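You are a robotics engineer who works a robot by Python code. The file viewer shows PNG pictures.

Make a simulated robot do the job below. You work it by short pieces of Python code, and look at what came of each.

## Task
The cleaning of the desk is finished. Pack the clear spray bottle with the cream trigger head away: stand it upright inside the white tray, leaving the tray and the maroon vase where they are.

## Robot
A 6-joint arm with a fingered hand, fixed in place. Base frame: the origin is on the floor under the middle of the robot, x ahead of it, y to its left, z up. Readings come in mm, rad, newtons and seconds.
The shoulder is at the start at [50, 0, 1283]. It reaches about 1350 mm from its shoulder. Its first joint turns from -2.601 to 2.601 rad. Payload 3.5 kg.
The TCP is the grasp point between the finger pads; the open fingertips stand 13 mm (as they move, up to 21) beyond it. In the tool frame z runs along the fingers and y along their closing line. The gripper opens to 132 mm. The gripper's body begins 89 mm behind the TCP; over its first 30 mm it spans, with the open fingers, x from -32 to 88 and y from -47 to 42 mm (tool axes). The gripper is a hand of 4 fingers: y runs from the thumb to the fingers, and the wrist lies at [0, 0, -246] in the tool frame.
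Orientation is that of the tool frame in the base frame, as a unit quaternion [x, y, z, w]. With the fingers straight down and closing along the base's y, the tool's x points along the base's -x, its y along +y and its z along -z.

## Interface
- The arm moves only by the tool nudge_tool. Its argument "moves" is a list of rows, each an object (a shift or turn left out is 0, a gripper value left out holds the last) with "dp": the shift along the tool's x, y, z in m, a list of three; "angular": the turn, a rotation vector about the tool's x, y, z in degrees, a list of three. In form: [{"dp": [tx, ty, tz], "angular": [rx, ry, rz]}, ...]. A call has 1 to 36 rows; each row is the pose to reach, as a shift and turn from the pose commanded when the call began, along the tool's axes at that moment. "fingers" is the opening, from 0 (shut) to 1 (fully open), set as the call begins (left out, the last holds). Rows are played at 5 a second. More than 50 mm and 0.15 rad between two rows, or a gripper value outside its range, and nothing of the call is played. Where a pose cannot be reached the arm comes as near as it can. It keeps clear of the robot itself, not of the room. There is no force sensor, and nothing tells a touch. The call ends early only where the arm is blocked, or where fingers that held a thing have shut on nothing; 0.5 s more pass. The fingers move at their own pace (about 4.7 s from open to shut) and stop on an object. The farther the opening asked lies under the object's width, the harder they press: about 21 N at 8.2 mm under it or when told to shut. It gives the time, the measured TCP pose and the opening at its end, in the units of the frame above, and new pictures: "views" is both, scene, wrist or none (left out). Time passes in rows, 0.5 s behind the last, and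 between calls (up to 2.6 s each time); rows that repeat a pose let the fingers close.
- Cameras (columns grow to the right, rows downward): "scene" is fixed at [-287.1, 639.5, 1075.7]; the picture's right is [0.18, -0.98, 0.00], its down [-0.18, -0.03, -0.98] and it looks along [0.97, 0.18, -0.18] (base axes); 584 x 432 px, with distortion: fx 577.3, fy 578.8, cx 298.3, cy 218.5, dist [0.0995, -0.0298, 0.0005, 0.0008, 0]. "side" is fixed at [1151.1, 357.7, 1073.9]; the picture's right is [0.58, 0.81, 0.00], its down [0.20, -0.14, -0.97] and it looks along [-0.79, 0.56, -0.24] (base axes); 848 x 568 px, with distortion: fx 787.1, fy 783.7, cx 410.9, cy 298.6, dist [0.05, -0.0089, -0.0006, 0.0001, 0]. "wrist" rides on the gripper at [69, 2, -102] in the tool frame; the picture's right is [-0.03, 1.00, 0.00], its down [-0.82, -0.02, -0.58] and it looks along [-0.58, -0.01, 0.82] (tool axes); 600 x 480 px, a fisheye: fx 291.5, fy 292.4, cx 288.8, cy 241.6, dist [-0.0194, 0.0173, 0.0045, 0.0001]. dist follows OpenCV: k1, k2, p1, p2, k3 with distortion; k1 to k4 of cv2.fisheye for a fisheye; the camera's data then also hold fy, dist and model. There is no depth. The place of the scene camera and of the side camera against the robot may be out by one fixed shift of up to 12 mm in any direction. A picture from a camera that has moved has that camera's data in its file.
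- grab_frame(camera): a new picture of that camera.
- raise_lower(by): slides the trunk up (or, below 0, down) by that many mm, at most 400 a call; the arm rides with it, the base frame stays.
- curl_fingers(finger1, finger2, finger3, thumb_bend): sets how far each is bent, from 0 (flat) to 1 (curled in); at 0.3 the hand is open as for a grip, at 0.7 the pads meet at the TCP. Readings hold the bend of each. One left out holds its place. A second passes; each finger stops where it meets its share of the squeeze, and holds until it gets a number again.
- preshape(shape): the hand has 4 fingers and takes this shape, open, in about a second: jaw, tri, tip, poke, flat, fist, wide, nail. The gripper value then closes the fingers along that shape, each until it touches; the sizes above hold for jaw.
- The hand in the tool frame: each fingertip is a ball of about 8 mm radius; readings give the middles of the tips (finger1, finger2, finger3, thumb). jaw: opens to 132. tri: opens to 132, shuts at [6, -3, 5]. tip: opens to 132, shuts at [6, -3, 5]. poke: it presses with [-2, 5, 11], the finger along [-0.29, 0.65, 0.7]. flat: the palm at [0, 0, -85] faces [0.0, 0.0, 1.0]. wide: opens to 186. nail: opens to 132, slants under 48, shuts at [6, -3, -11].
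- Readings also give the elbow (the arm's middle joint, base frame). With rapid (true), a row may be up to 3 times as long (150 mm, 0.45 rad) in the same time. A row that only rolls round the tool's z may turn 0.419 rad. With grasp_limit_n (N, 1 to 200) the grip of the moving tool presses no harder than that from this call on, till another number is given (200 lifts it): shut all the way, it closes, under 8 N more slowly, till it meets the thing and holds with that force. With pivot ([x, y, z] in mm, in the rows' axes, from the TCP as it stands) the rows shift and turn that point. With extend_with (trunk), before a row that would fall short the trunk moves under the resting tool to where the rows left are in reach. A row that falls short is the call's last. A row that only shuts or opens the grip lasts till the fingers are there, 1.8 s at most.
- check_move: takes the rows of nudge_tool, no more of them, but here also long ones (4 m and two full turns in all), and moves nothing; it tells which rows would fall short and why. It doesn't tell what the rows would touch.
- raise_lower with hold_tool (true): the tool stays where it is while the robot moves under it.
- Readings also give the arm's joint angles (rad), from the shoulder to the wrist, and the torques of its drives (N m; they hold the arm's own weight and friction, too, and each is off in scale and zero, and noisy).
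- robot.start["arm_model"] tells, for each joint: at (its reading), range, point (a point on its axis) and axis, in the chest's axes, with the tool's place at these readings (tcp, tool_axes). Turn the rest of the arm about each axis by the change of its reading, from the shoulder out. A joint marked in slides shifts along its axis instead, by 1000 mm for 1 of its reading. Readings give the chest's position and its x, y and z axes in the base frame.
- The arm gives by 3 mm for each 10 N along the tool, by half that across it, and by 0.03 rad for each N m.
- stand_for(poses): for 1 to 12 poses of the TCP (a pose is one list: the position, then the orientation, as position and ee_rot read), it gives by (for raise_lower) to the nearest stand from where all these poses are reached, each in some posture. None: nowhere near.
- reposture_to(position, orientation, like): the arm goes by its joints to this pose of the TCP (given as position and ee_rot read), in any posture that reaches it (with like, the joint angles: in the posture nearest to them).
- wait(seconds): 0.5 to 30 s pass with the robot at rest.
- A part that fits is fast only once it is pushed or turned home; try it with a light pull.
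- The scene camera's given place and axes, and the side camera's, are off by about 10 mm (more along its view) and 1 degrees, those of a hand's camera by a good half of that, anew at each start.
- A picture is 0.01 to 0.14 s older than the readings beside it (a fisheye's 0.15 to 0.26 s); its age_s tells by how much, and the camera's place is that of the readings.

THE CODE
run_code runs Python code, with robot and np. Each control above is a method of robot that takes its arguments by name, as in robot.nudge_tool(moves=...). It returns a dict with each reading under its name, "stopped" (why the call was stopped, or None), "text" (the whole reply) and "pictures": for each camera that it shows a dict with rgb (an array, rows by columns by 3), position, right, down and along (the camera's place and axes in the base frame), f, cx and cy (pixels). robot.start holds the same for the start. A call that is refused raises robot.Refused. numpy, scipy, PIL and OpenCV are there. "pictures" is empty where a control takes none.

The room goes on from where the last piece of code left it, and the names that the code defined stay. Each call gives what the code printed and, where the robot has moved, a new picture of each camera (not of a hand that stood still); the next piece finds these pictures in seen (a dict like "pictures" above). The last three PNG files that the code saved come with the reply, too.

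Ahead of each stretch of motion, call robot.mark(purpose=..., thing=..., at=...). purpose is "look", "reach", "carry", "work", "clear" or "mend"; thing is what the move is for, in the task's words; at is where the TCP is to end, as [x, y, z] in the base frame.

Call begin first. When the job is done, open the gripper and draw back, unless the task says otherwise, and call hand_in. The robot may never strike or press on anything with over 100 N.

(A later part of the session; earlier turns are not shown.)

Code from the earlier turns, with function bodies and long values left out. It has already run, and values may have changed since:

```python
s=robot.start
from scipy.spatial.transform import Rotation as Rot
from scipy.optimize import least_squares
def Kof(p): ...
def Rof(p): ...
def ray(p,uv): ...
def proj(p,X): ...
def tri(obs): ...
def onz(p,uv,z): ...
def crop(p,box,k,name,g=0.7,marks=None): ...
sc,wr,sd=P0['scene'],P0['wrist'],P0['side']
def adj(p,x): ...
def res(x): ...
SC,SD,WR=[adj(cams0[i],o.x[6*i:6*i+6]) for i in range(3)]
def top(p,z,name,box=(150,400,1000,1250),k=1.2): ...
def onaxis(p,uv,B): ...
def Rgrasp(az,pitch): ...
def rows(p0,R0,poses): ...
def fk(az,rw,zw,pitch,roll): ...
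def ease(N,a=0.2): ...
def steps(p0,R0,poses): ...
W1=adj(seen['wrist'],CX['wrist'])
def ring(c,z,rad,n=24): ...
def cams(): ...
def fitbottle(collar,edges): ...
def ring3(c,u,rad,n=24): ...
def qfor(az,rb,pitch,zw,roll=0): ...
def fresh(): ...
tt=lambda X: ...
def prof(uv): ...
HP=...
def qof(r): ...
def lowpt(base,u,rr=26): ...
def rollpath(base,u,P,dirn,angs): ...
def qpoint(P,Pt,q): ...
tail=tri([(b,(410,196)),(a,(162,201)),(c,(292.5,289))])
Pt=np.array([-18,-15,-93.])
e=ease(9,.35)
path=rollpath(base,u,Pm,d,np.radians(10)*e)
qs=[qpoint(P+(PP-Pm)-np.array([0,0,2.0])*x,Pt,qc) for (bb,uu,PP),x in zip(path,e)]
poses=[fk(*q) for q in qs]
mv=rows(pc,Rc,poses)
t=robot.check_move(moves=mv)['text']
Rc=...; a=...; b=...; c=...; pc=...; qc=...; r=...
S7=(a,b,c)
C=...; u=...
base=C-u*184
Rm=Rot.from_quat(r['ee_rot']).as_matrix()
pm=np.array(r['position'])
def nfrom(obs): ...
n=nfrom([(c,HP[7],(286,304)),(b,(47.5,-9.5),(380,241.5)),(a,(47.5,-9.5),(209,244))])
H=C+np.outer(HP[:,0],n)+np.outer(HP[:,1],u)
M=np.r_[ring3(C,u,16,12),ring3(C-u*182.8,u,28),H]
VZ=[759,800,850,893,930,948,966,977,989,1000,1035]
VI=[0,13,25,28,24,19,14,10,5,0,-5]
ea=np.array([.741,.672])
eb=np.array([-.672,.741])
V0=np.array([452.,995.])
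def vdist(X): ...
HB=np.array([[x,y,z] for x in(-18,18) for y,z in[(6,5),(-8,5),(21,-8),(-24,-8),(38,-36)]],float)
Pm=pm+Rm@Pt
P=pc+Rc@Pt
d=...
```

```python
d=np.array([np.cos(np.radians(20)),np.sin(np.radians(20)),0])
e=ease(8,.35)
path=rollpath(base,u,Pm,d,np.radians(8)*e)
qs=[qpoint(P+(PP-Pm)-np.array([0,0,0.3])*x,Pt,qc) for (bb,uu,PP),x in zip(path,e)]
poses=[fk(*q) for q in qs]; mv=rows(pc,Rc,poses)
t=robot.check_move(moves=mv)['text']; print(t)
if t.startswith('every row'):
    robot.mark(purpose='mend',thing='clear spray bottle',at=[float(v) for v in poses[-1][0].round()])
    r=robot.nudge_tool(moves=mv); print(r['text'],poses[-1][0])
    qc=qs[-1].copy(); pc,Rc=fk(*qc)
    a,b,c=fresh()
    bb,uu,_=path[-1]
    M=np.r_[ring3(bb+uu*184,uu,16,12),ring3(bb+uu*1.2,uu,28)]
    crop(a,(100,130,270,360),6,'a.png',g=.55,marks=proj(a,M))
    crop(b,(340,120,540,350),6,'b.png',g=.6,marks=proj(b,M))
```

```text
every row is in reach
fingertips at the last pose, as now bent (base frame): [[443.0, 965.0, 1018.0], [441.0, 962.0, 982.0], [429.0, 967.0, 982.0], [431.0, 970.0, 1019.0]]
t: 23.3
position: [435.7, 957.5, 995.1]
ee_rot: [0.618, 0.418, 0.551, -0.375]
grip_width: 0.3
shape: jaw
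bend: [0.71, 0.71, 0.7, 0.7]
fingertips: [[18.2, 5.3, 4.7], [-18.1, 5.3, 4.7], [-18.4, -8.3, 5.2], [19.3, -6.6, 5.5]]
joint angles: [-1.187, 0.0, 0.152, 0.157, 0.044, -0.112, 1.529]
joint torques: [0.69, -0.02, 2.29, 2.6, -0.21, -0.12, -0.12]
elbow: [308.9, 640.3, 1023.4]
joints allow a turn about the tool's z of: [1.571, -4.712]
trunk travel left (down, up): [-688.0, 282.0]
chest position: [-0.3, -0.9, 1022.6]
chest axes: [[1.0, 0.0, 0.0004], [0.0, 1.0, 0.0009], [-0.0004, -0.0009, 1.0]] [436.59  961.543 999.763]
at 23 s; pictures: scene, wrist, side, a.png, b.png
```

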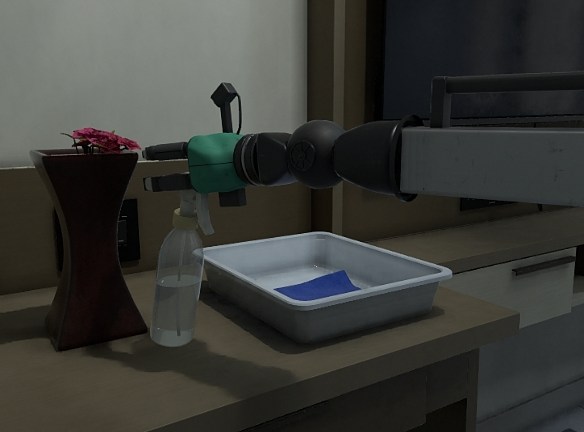

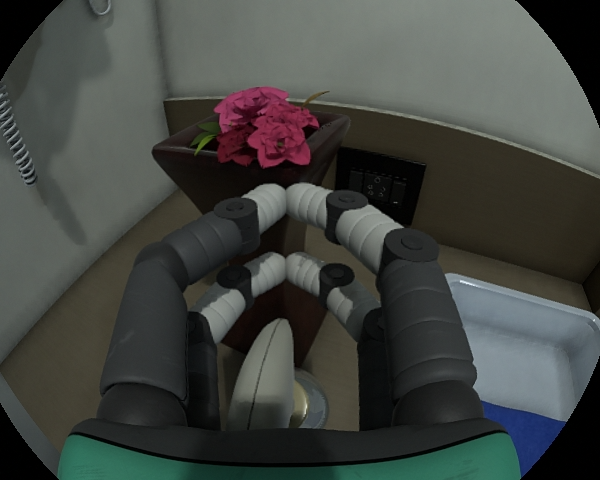

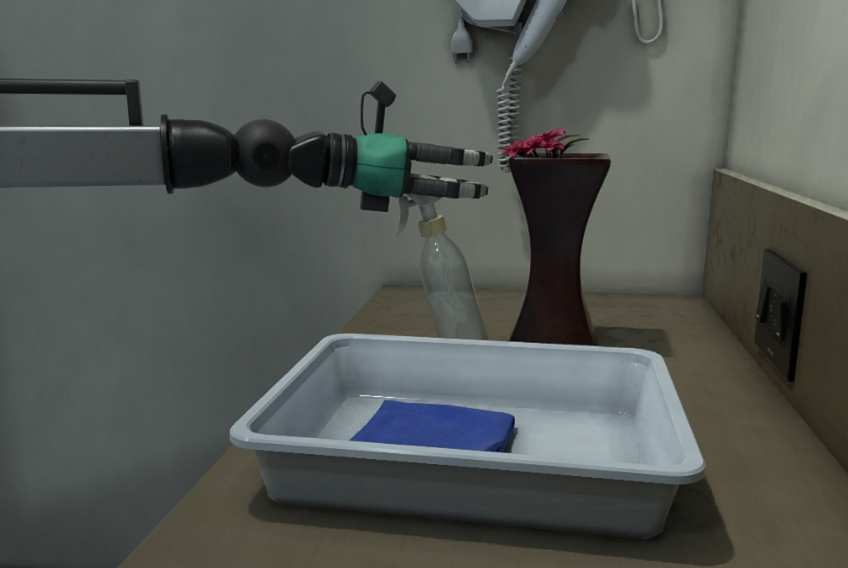

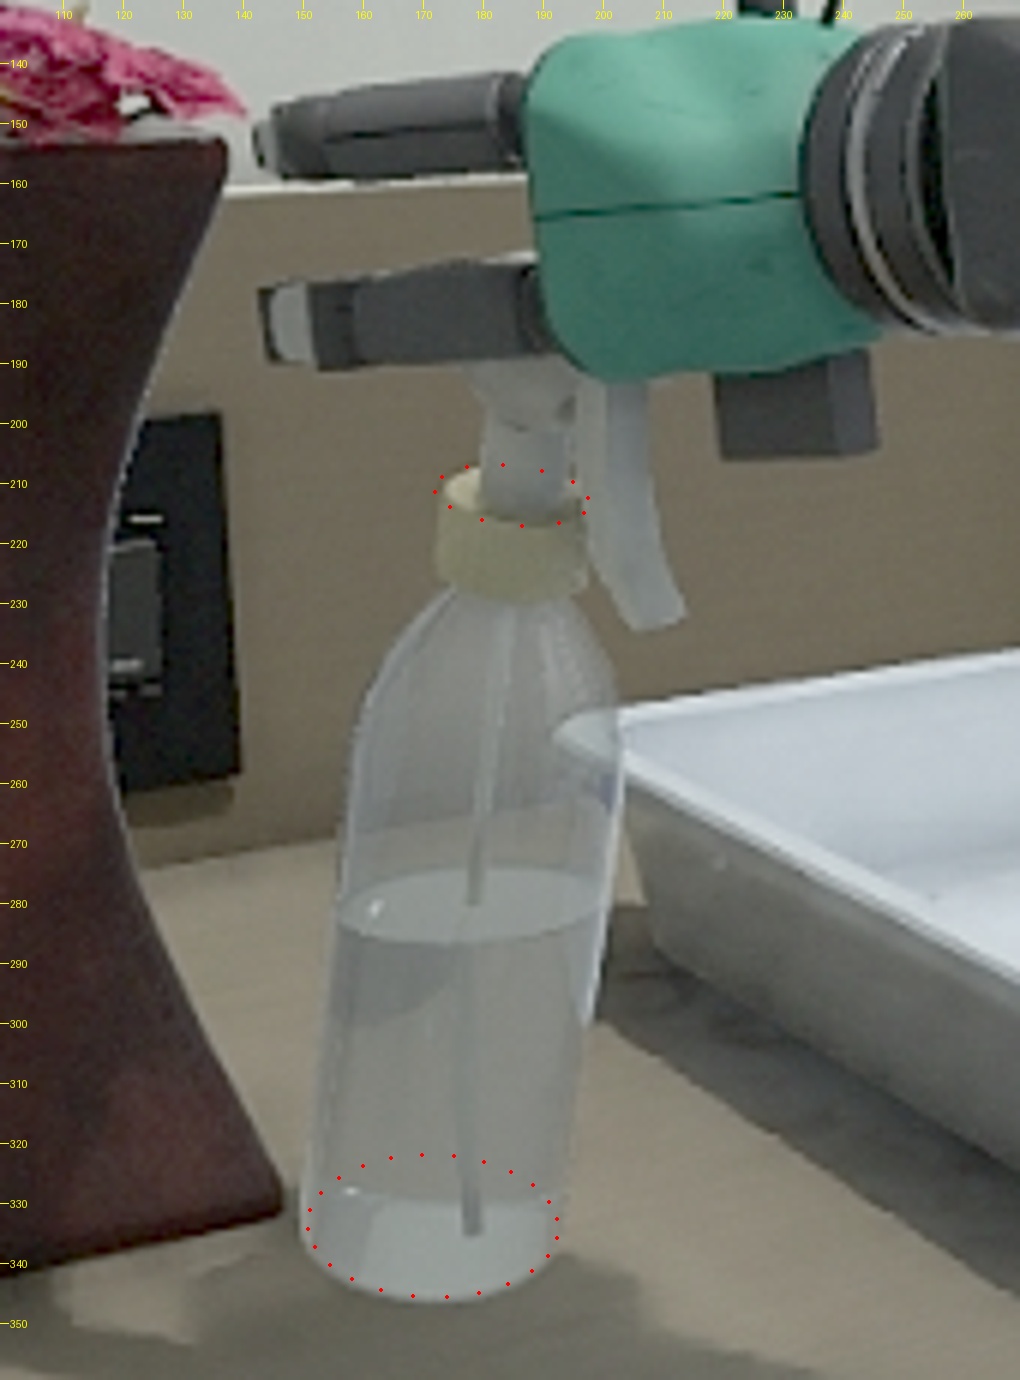

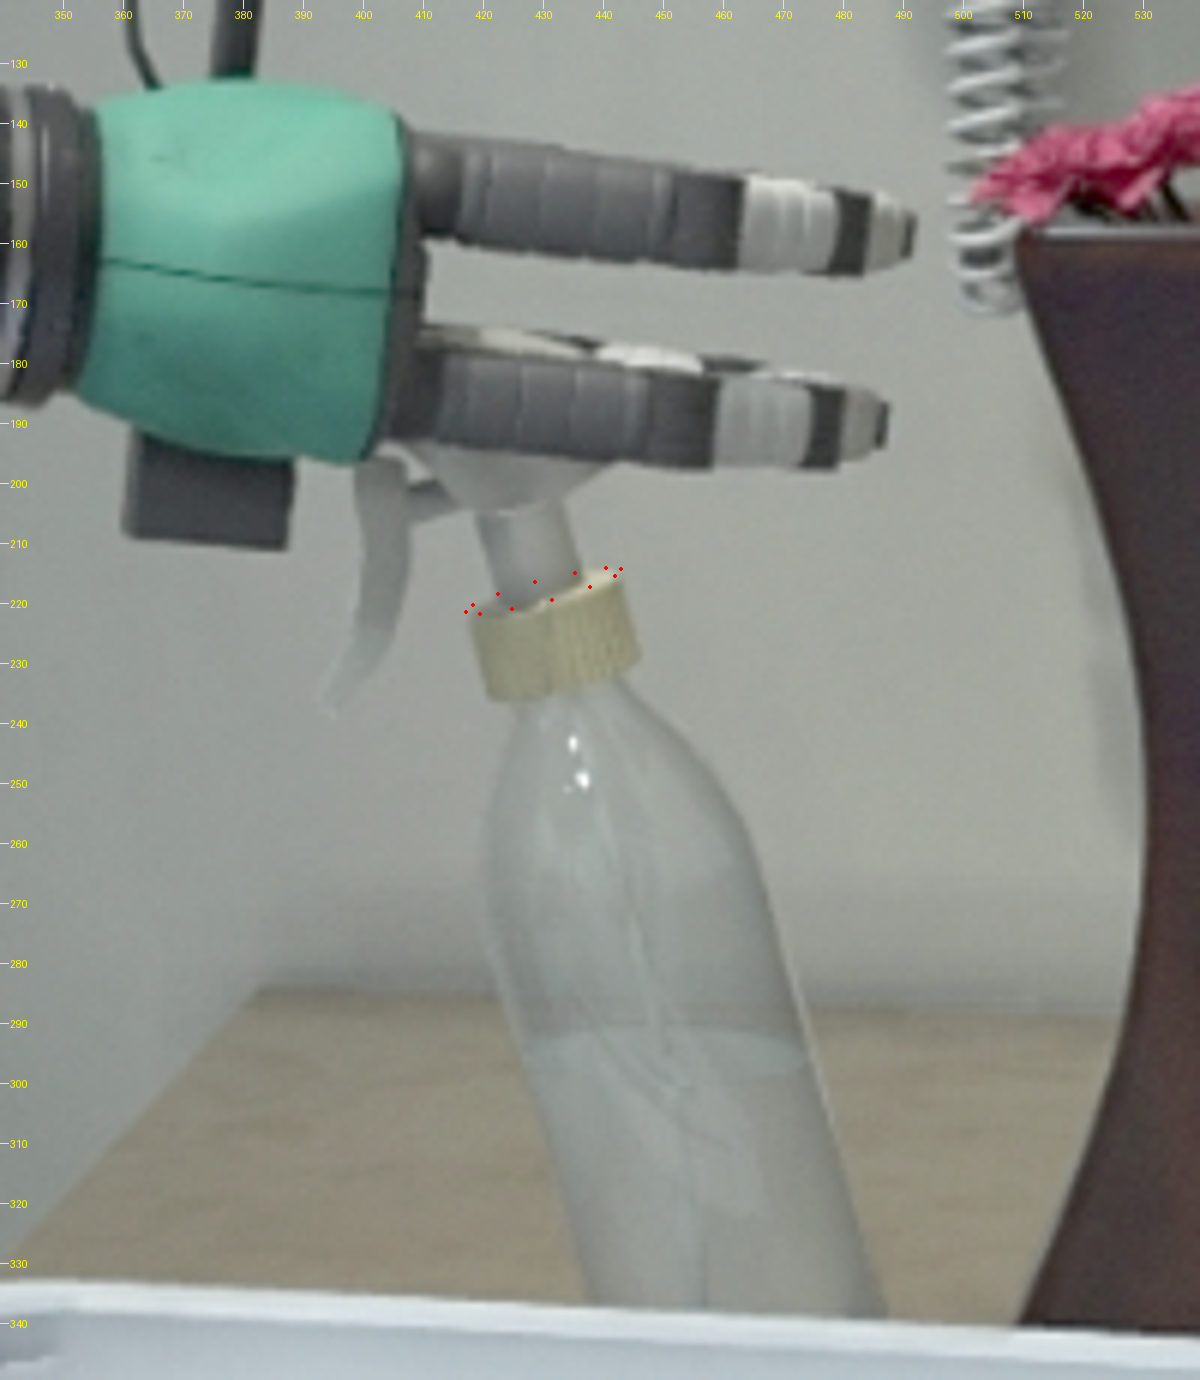

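```python
r8=r; S8=(a,b,c); base,u,_=path[-1]
Rm=Rot.from_quat(r['ee_rot']).as_matrix(); pm=np.array(r['position'])
fl=tri([(b,(501.5,152)),(a,(140.5,148.5))]); print('flower',fl)
Pt=np.array([-16,-16,-91.]); P=pc+Rc@Pt; Pm=pm+Rm@Pt
d=np.array([np.cos(np.radians(24)),np.sin(np.radians(24)),0])
e=ease(5,.4)
path=rollpath(base,u,Pm,d,np.radians(4.2)*e)
qs=[qpoint(P+(PP-Pm)+np.array([0,0,0.8])*x,Pt,qc) for (bb,uu,PP),x in zip(path,e)]
poses=[fk(*q) for q in qs]; mv=rows(pc,Rc,poses)
p,R=poses[-1]; HBw=HB@R.T+p
cl=min(vdist(X) for X in HBw)-8; cf=np.linalg.norm(HBw-fl[0],axis=1).min()-8
print(np.degrees(np.arccos(path[-1][1][2])),path[-1][2]-Pm,cl,cf)
t=robot.check_move(moves=mv)['text']; print(t)
if t.startswith('every row') and cl>5 and cf>5:
    robot.mark(purpose='mend',thing='clear spray bottle',at=[float(v) for v in poses[-1][0].round()])
    r=robot.nudge_tool(moves=mv); print(r['text'],poses[-1][0])
    qc=qs[-1].copy(); pc,Rc=fk(*qc)
    a,b,c=fresh()
    bb,uu,_=path[-1]
    M=np.r_[ring3(bb+uu*184,uu,16,12),ring3(bb+uu*1.2,uu,28)]
    crop(a,(100,130,270,360),6,'a.png',g=.55,marks=proj(a,M))
    crop(b,(340,120,540,350),6,'b.png',g=.6,marks=proj(b,M))
```

```text
flower (array([ 447.9,  986.9, 1019.8]), [0.4, 0.4])
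11.452383659482678 [15.55   6.923  3.383] 6.261091070096651 3.3574917533724733
every row is in reach
fingertips at the last pose, as now bent (base frame): [[461.0, 970.0, 1025.0], [459.0, 969.0, 989.0], [447.0, 974.0, 989.0], [449.0, 975.0, 1026.0]]
at 23 s; pictures: scene, wrist, side
```

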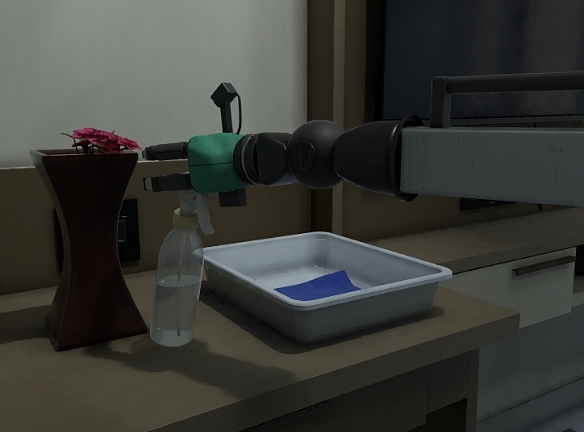

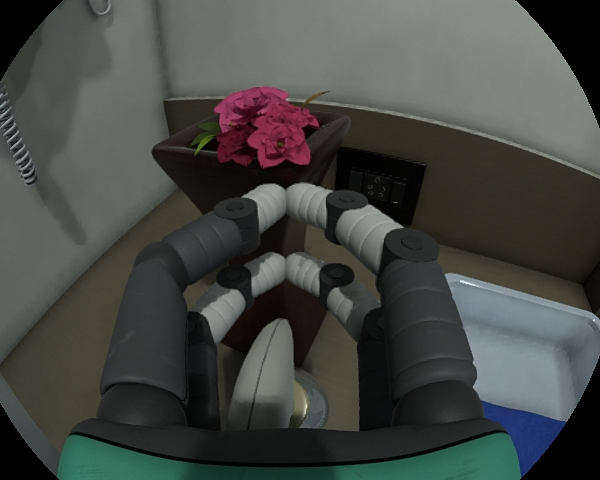

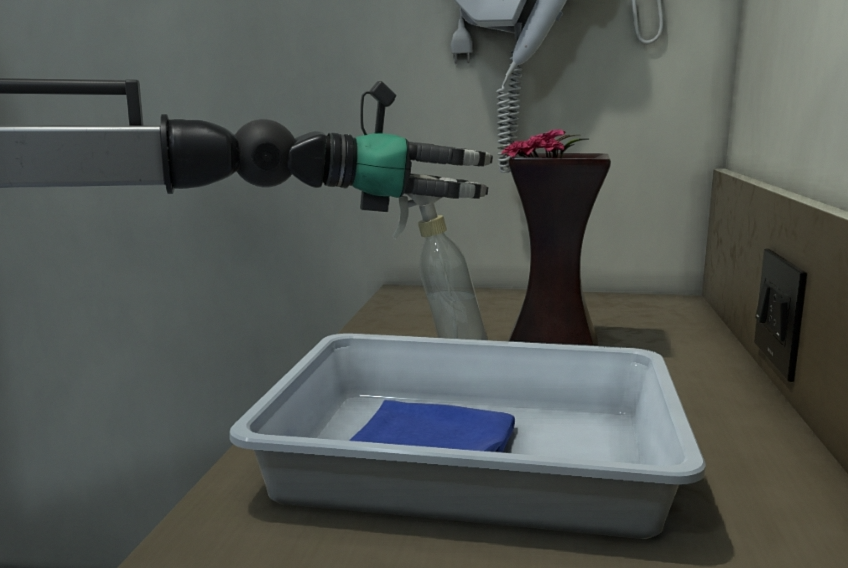

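```python
robot.mark(purpose='mend',thing='clear spray bottle',at=[float(v) for v in poses[-1][0].round()])
r=robot.curl_fingers(finger1=0.55,thumb_bend=0.55); print(r['text'])
r=robot.nudge_tool(moves=mv); print(r['text'],poses[-1][0])
qc=qs[-1].copy(); pc,Rc=fk(*qc)
a,b,c=fresh()
bb,uu,_=path[-1]
M=np.r_[ring3(bb+uu*184,uu,16,12),ring3(bb+uu*1.2,uu,28)]
crop(a,(100,130,270,360),6,'a.png',g=.55,marks=proj(a,M))
crop(b,(340,120,540,350),6,'b.png',g=.6,marks=proj(b,M))
```

```text
t: 24.5
position: [435.0, 955.7, 990.1]
ee_rot: [0.626, 0.42, 0.542, -0.371]
grip_width: 41.4
shape: fingers
bend: [0.6, 0.71, 0.7, 0.55]
fingertips: [[17.9, 23.2, 5.6], [-18.1, 5.3, 4.7], [-18.4, -8.3, 5.2], [18.9, -31.6, 4.6]]
joint angles: [-1.187, 0.0, 0.152, 0.157, 0.038, -0.14, 1.541]
joint torques: [1.2, 0.03, 5.83, 6.6, -0.5, -1.45, -0.33]
elbow: [309.5, 639.3, 1024.7]
trunk travel left (down, up): [-688.0, 282.0]
chest position: [-0.1, -2.0, 1022.1]
chest axes: [[1.0, 0.0, 0.001], [0.0, 1.0, 0.0021], [-0.001, -0.0021, 1.0]]
t: 26.1
position: [451.3, 960.4, 967.2]
ee_rot: [0.656, 0.425, 0.512, -0.357]
grip_width: 49.7
shape: fingers
bend: [0.55, 0.71, 0.7, 0.55]
fingertips: [[18.1, 32.2, 5.3], [-18.1, 5.3, 4.7], [-18.4, -8.3, 5.2], [18.6, -32.2, 5.3]]
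joint angles: [-1.173, 0.0, 0.157, 0.162, 0.054, -0.225, 1.55]
joint torques: [-0.24, 0.01, -1.76, -1.85, 0.11, 0.73, 0.0]
elbow: [319.5, 643.5, 1024.9]
joints allow a turn about the tool's z of: [1.396, -4.538]
trunk travel left (down, up): [-688.0, 282.0]
chest position: [0.4, 0.5, 1021.4]
chest axes: [[1.0, 0.0, 0.0], [0.0, 1.0, -0.0001], [0.0, 0.0001, 1.0]]
stopped in row 5: the arm was blocked; the commanded pose is now the measured one [ 453.028  967.628 1006.456]
at 27 s; pictures: scene, wrist, side, a.png, b.png
```

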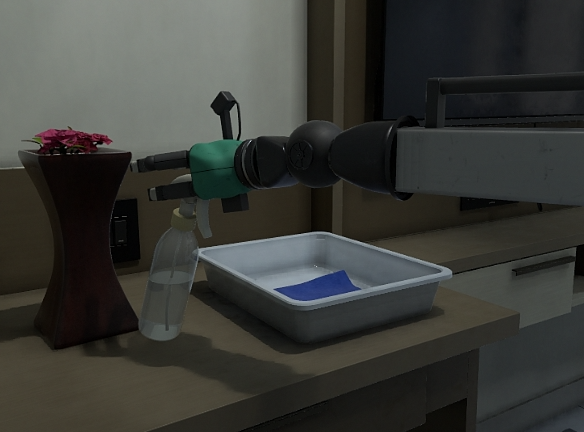

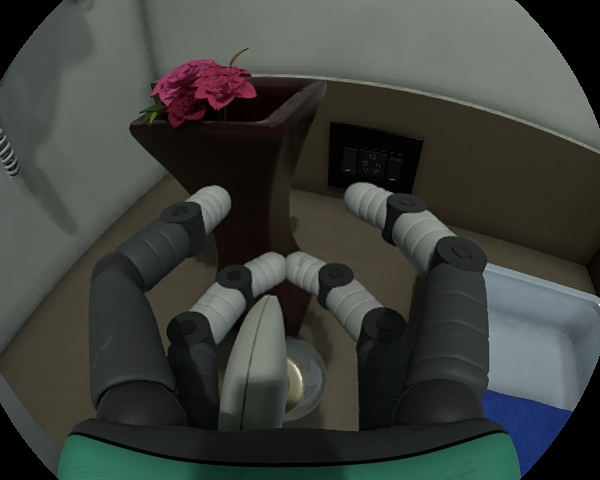

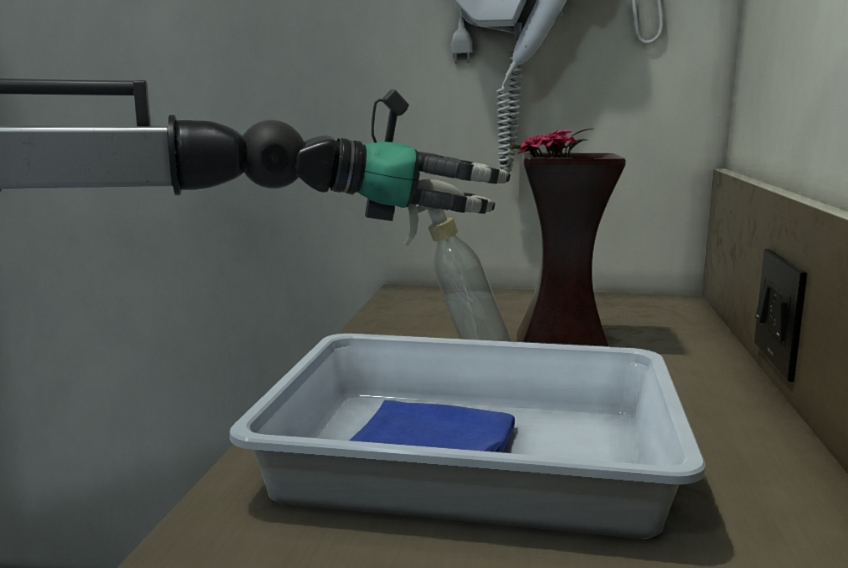

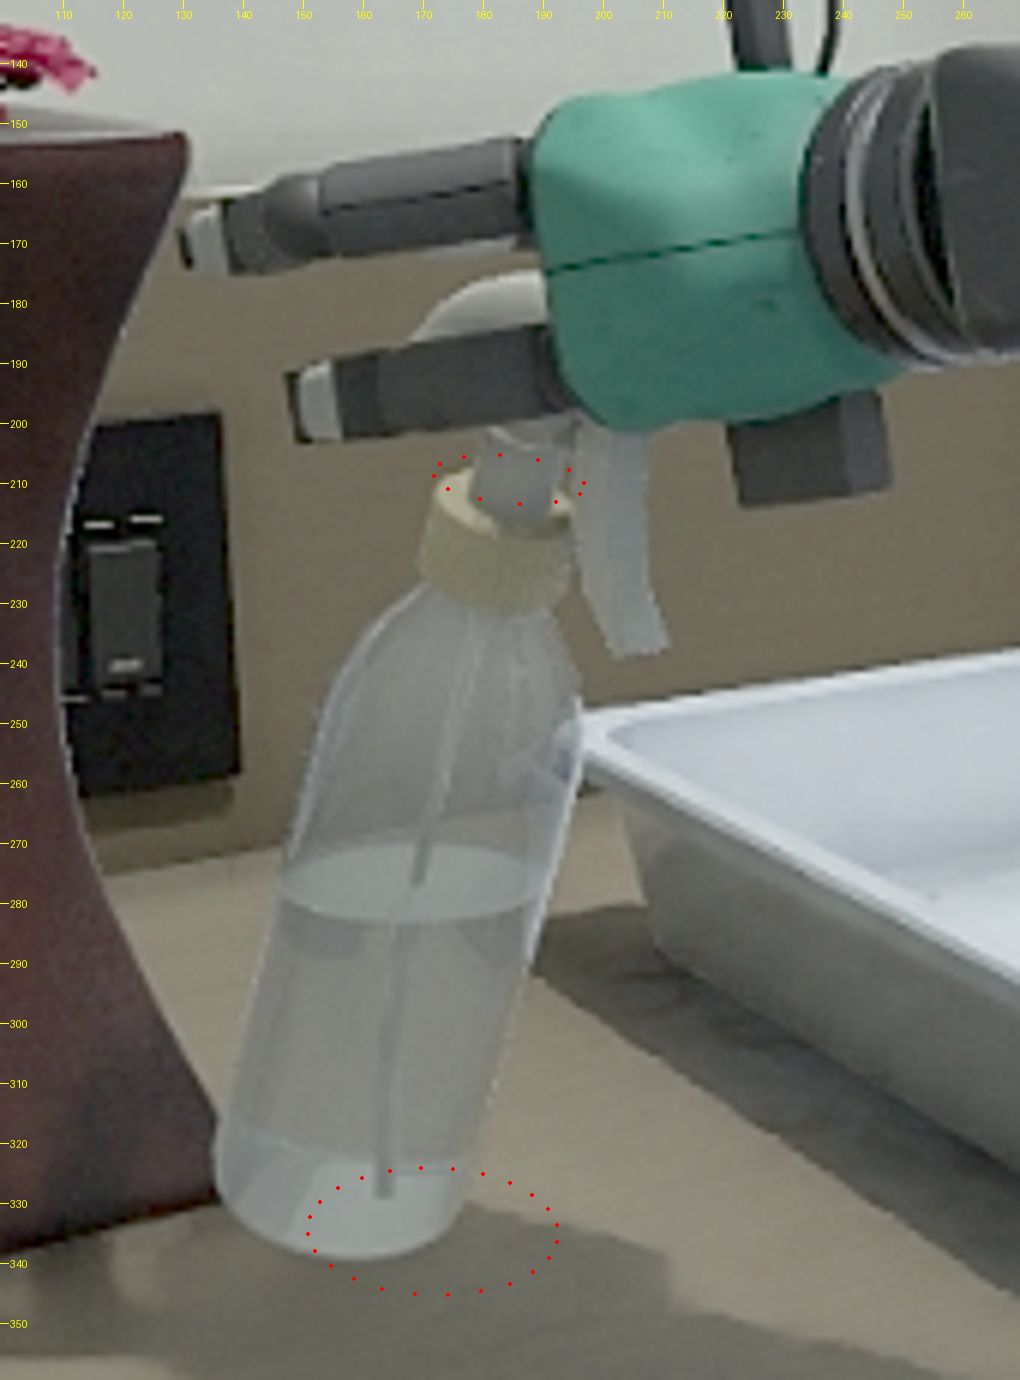

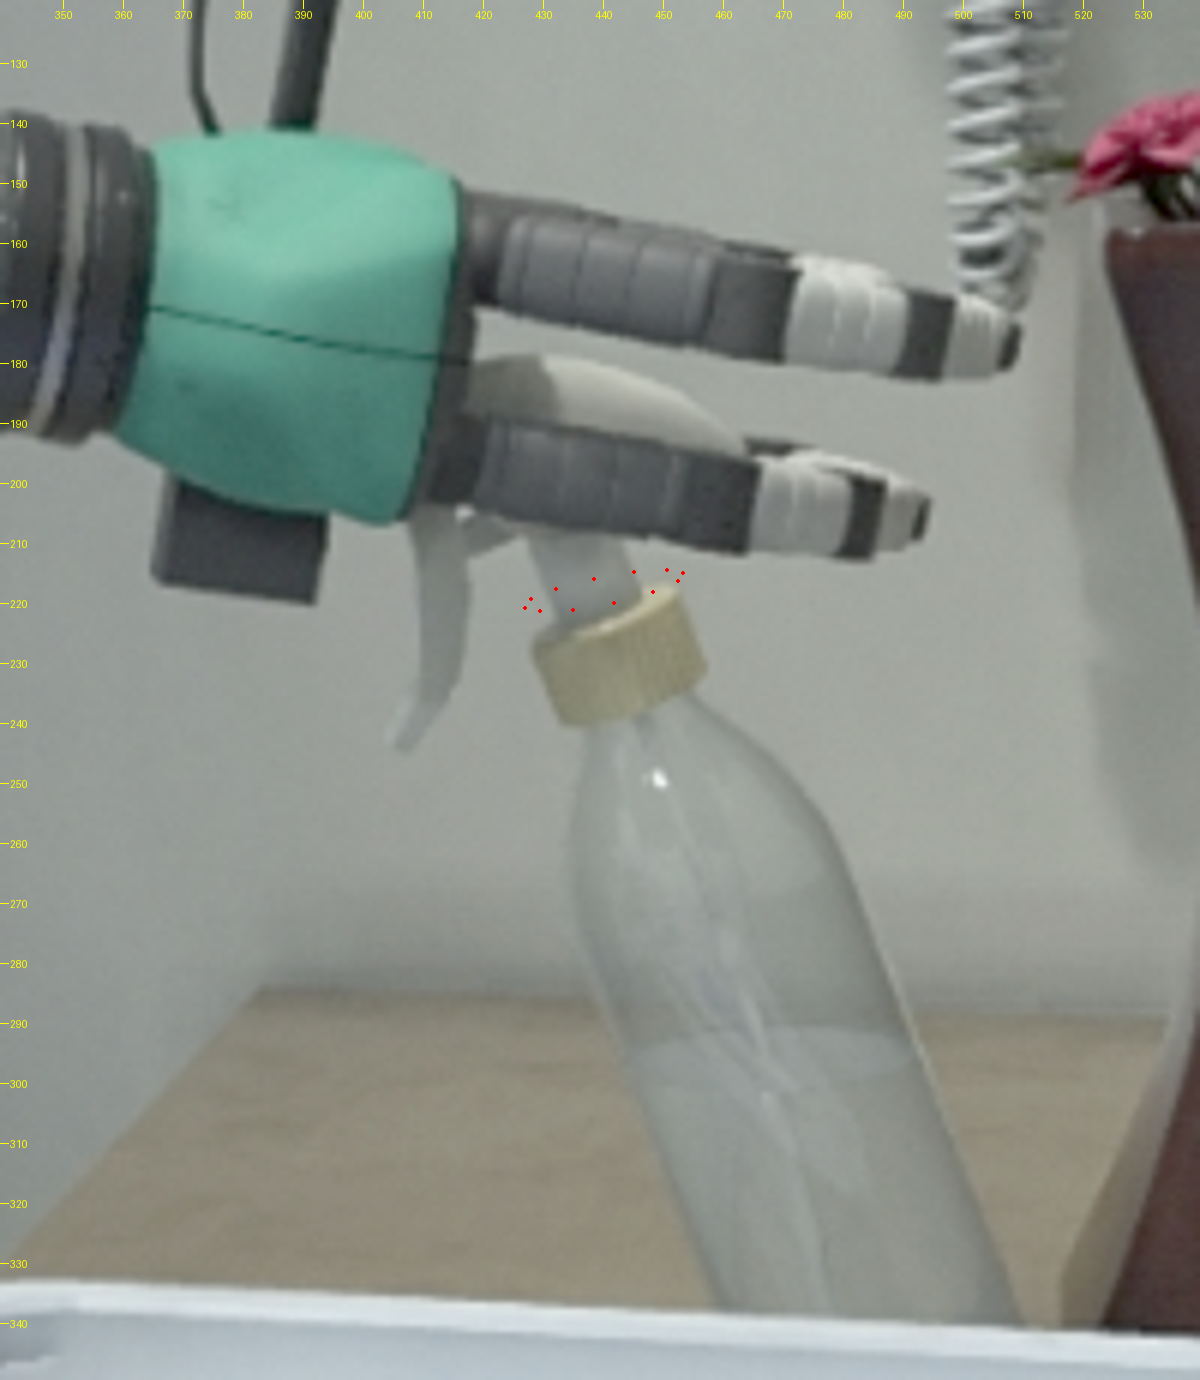

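```python
r9=r
a,b,c=fresh(); S9=(a,b,c)
C,u=fitbottle([(b,(440,221.7)),(a,(183.7,213.3))],
 [(b,(436,277),-1),(b,(447,304),-1),(b,(459.5,336),-1),(b,(481.5,267),1),(b,(494,299),1),(b,(509,338),1),
  (a,(149.7,262),-1),(a,(143,289),-1),(a,(135.6,318),-1),(a,(194.7,262),1),(a,(187.5,290),1),(a,(178.5,322),1)])
base=C-u*184
print(C,u,np.degrees(np.arccos(u[2])),base,np.degrees(np.arctan2(u[1],u[0])))
# tool pose now, from the wrist camera's reported place
Rtc=Rot.from_quat(s['ee_rot']).as_matrix().T@Rof(wr); ptc=Rot.from_quat(s['ee_rot']).as_matrix().T@(wr['position']-np.array(s['position']))
def toolnow():
    w=robot.grab_frame(camera='wrist')['pictures']['wrist']; R=Rof(w)@Rtc.T; return w['position']-R@ptc,R
pm,Rm=toolnow(); print(pm,np.degrees(np.arcsin(-Rm[2,2])))
n=nfrom([(c,HP[7],(271,295)),(b,(47.5,-9.5),(405.5,244)),(a,(47.5,-9.5),(206.5,238))])
H=C+np.outer(HP[:,0],n)+np.outer(HP[:,1],u); print(np.array([tt(h) for h in H[:8]]))
M=np.r_[ring3(C,u,16,12),ring3(C-u*182.8,u,28),H]
print('lowest',ring3(C-u*182.8,u,28)[:,2].min())
print(robot.check_move(moves=[{}])['text'])
crop(c,(90,30,500,480),3,'c.png',g=.5,marks=proj(c,M))
crop(a,(5,115,220,360),5,'a.png',g=.5)
crop(b,(490,115,640,360),5,'b.png',g=.5)
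```

```text
res [-0.3  0.3  0.6 -0.   0.3  0.6  0.4 -0.9 -0.4 -0.   0.2 -0.2 -0.9  0.4  0.8  0.4] rad 28.37791785669871
[419.58  917.696 939.585] [-0.163 -0.329  0.93 ] 21.52752115818343 [449.52  978.213 768.42 ] -116.32285014575994
[448.596 961.408 981.678] 9.864247077291113
[ 0.077  1.62   0.262  0.648  0.157 -0.571] [-117.228]
[[ -27.7  -14.7 -106.7]
 [ -19.7  -13.8  -96.4]
 [ -12.6  -13.2  -89.1]
 [  -6.3  -12.4  -79.8]
 [  -2.4  -11.4  -68.9]
 [  -1.9  -10.3  -55.9]
 [  -5.6   -9.   -40.3]
 [ -13.5   -7.5  -21.9]]
lowest 759.305550848322
every row is in reach
fingertips at the last pose, as now bent (base frame): [[483.0, 955.0, 997.0], [454.0, 959.0, 962.0], [442.0, 964.0, 963.0], [424.0, 980.0, 1000.0]]
at 27 s; pictures: scene, wrist, side, c.png, a.png, b.png
```

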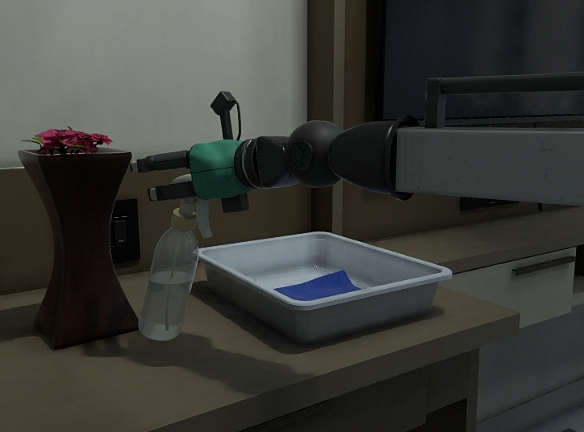

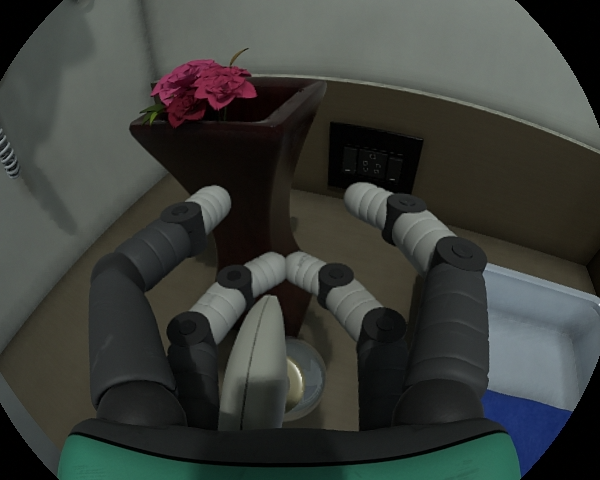

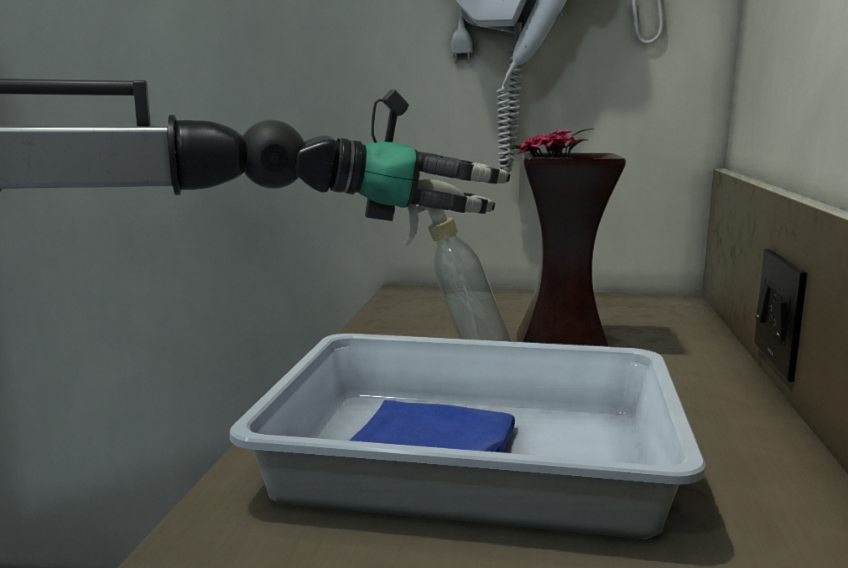

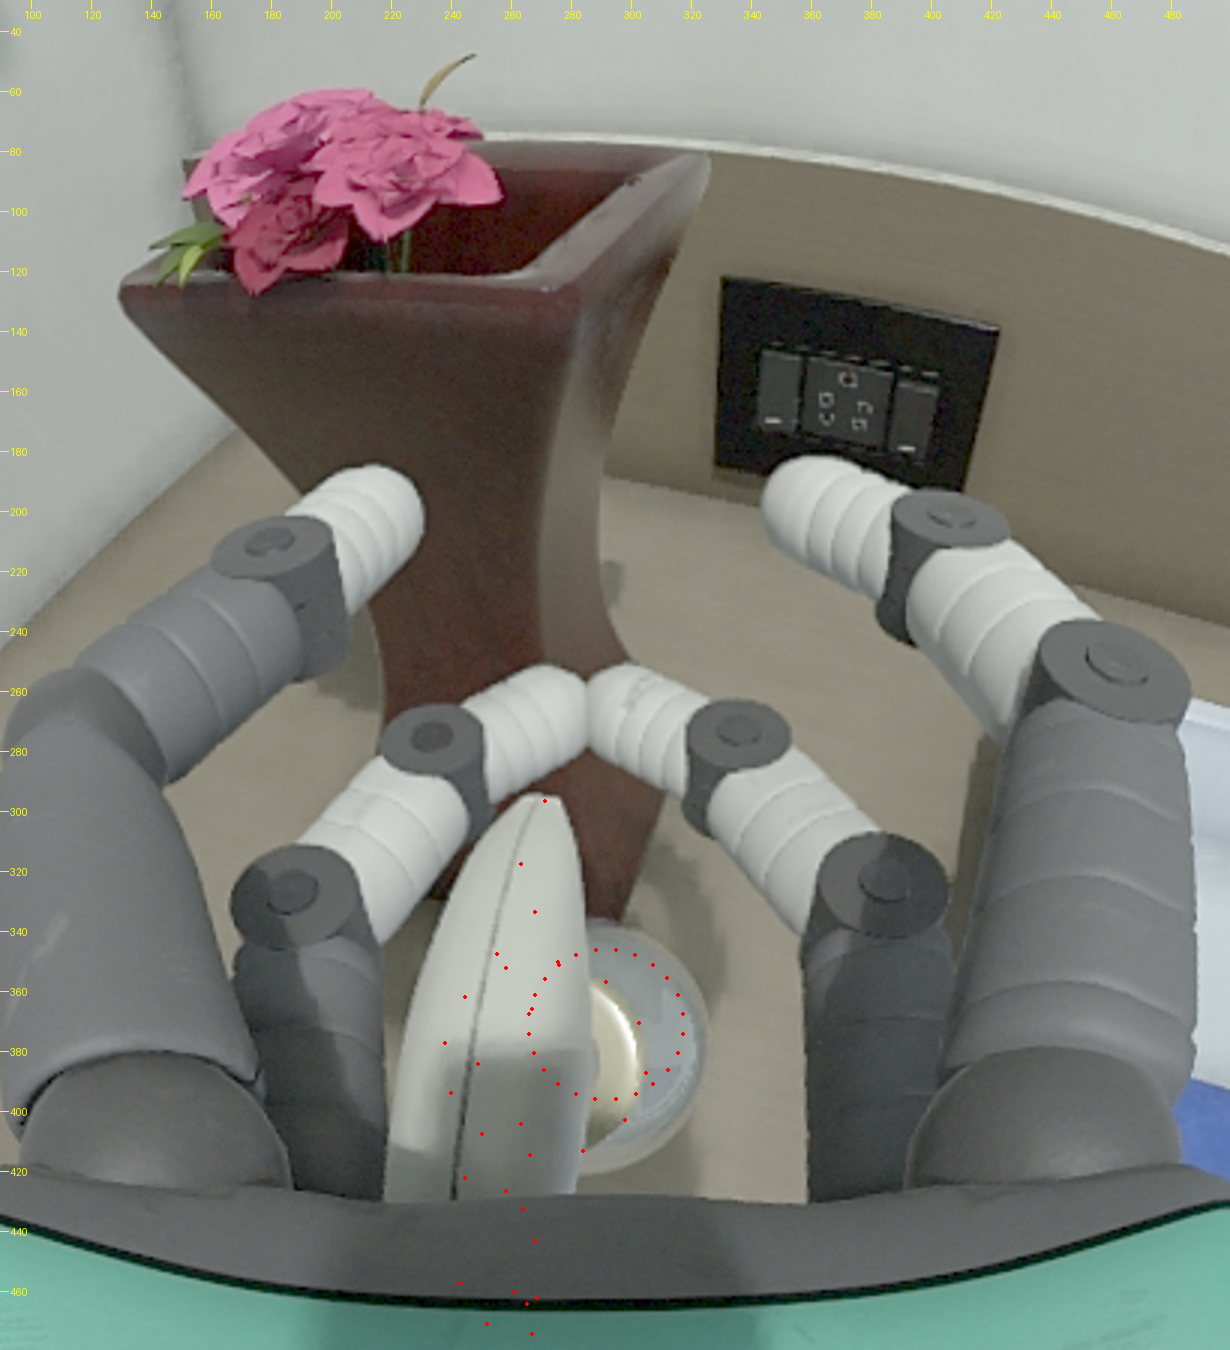

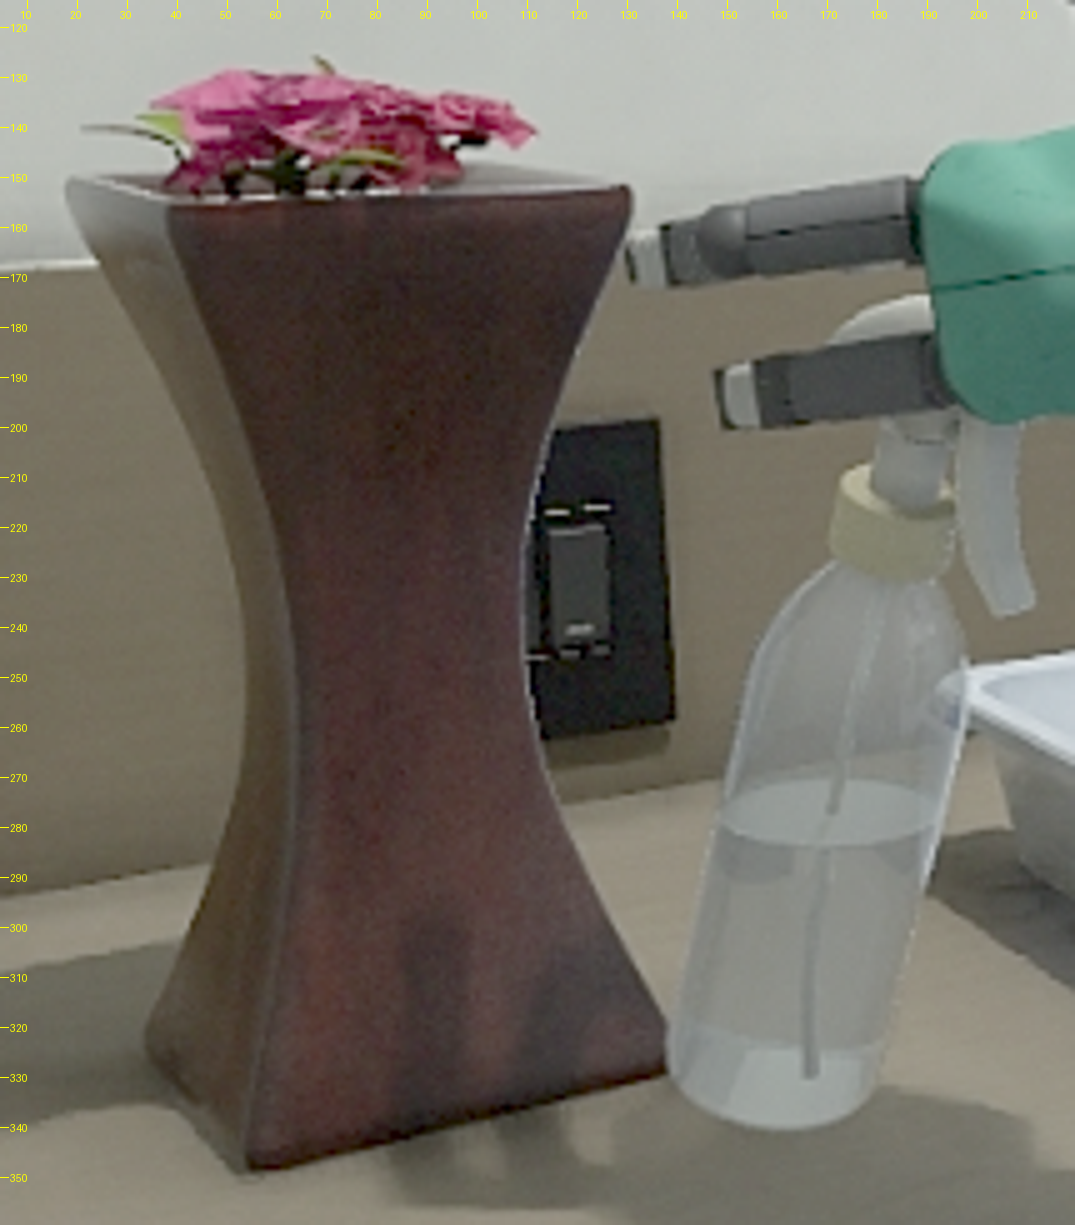

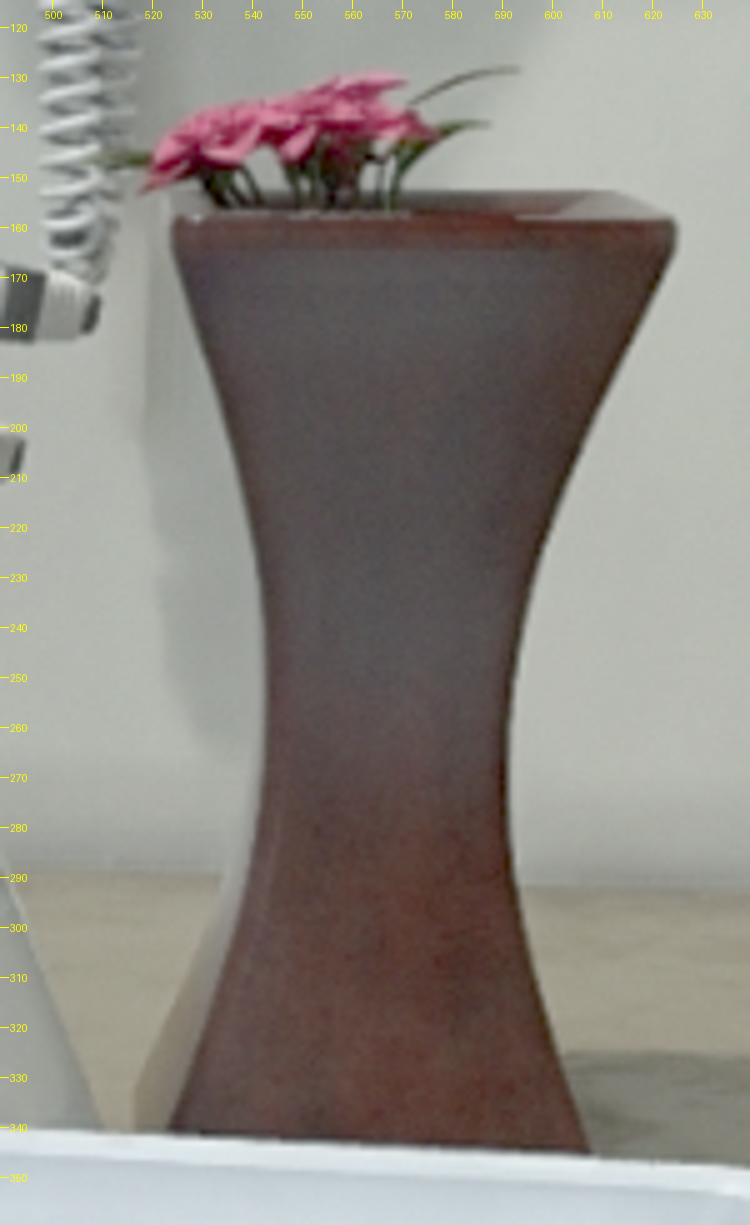

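```python
a,b,c=fresh(); S9=(a,b,c)
v1=tri([(a,(130.3,152.3)),(b,(524,158)),(c,(281,125))]); v2=tri([(b,(624.5,159)),(c,(326,82))]); v3=tri([(a,(38.5,155.5)),(c,(129,126))])
print(v1,v2,v3)
def vc(p1,p2):
    e=(p2-p1)[:2]; L=np.linalg.norm(e); e/=L; return p1[:2]+58*e+58*np.array([-e[1],e[0]]),np.degrees(np.arctan2(e[1],e[0])),L
print('before',vc(np.array([452.4,994.3,0]),np.array([538.4,1072.3,0])),'now',vc(v1[0],v2[0]))
print('before v3',tri([(SC,(42.5,155.5)),(S7[2],(193,113))]),'v2',tri([(SD,(610,159)),(S7[2],(382,94))]))
print('foot left',onz(SC,(57,351),759),onz(a,(53.5,348.5),759))
crop(a,(100,130,270,360),6,'a.png',g=.55,marks=proj(a,M))
crop(b,(340,120,540,350),6,'b.png',g=.6,marks=proj(b,M))
```

```text
(array([ 465. , 1009.3, 1013.9]), [1.4, 1.6, 2.4]) (array([ 541.1, 1094.6, 1012.8]), [0.4, 0.4]) (array([ 378.9, 1087.2, 1013.5]), [0.4, 0.4])
before (array([ 456.396, 1076.227]), np.float64(42.20729763428672), np.float64(116.10340218959993)) now (array([ 460.332, 1091.191]), np.float64(48.262400153958495), np.float64(114.312291552571))
before v3 (array([ 377.3, 1080.8, 1013.9]), [0.5, 0.5]) v2 (array([ 538.4, 1072.6, 1013.9]), [0.7, 0.7])
foot left [ 376.1 1080.5  759. ] [ 382.7 1089.8  759. ]
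at 27 s; pictures: a.png, b.png
```

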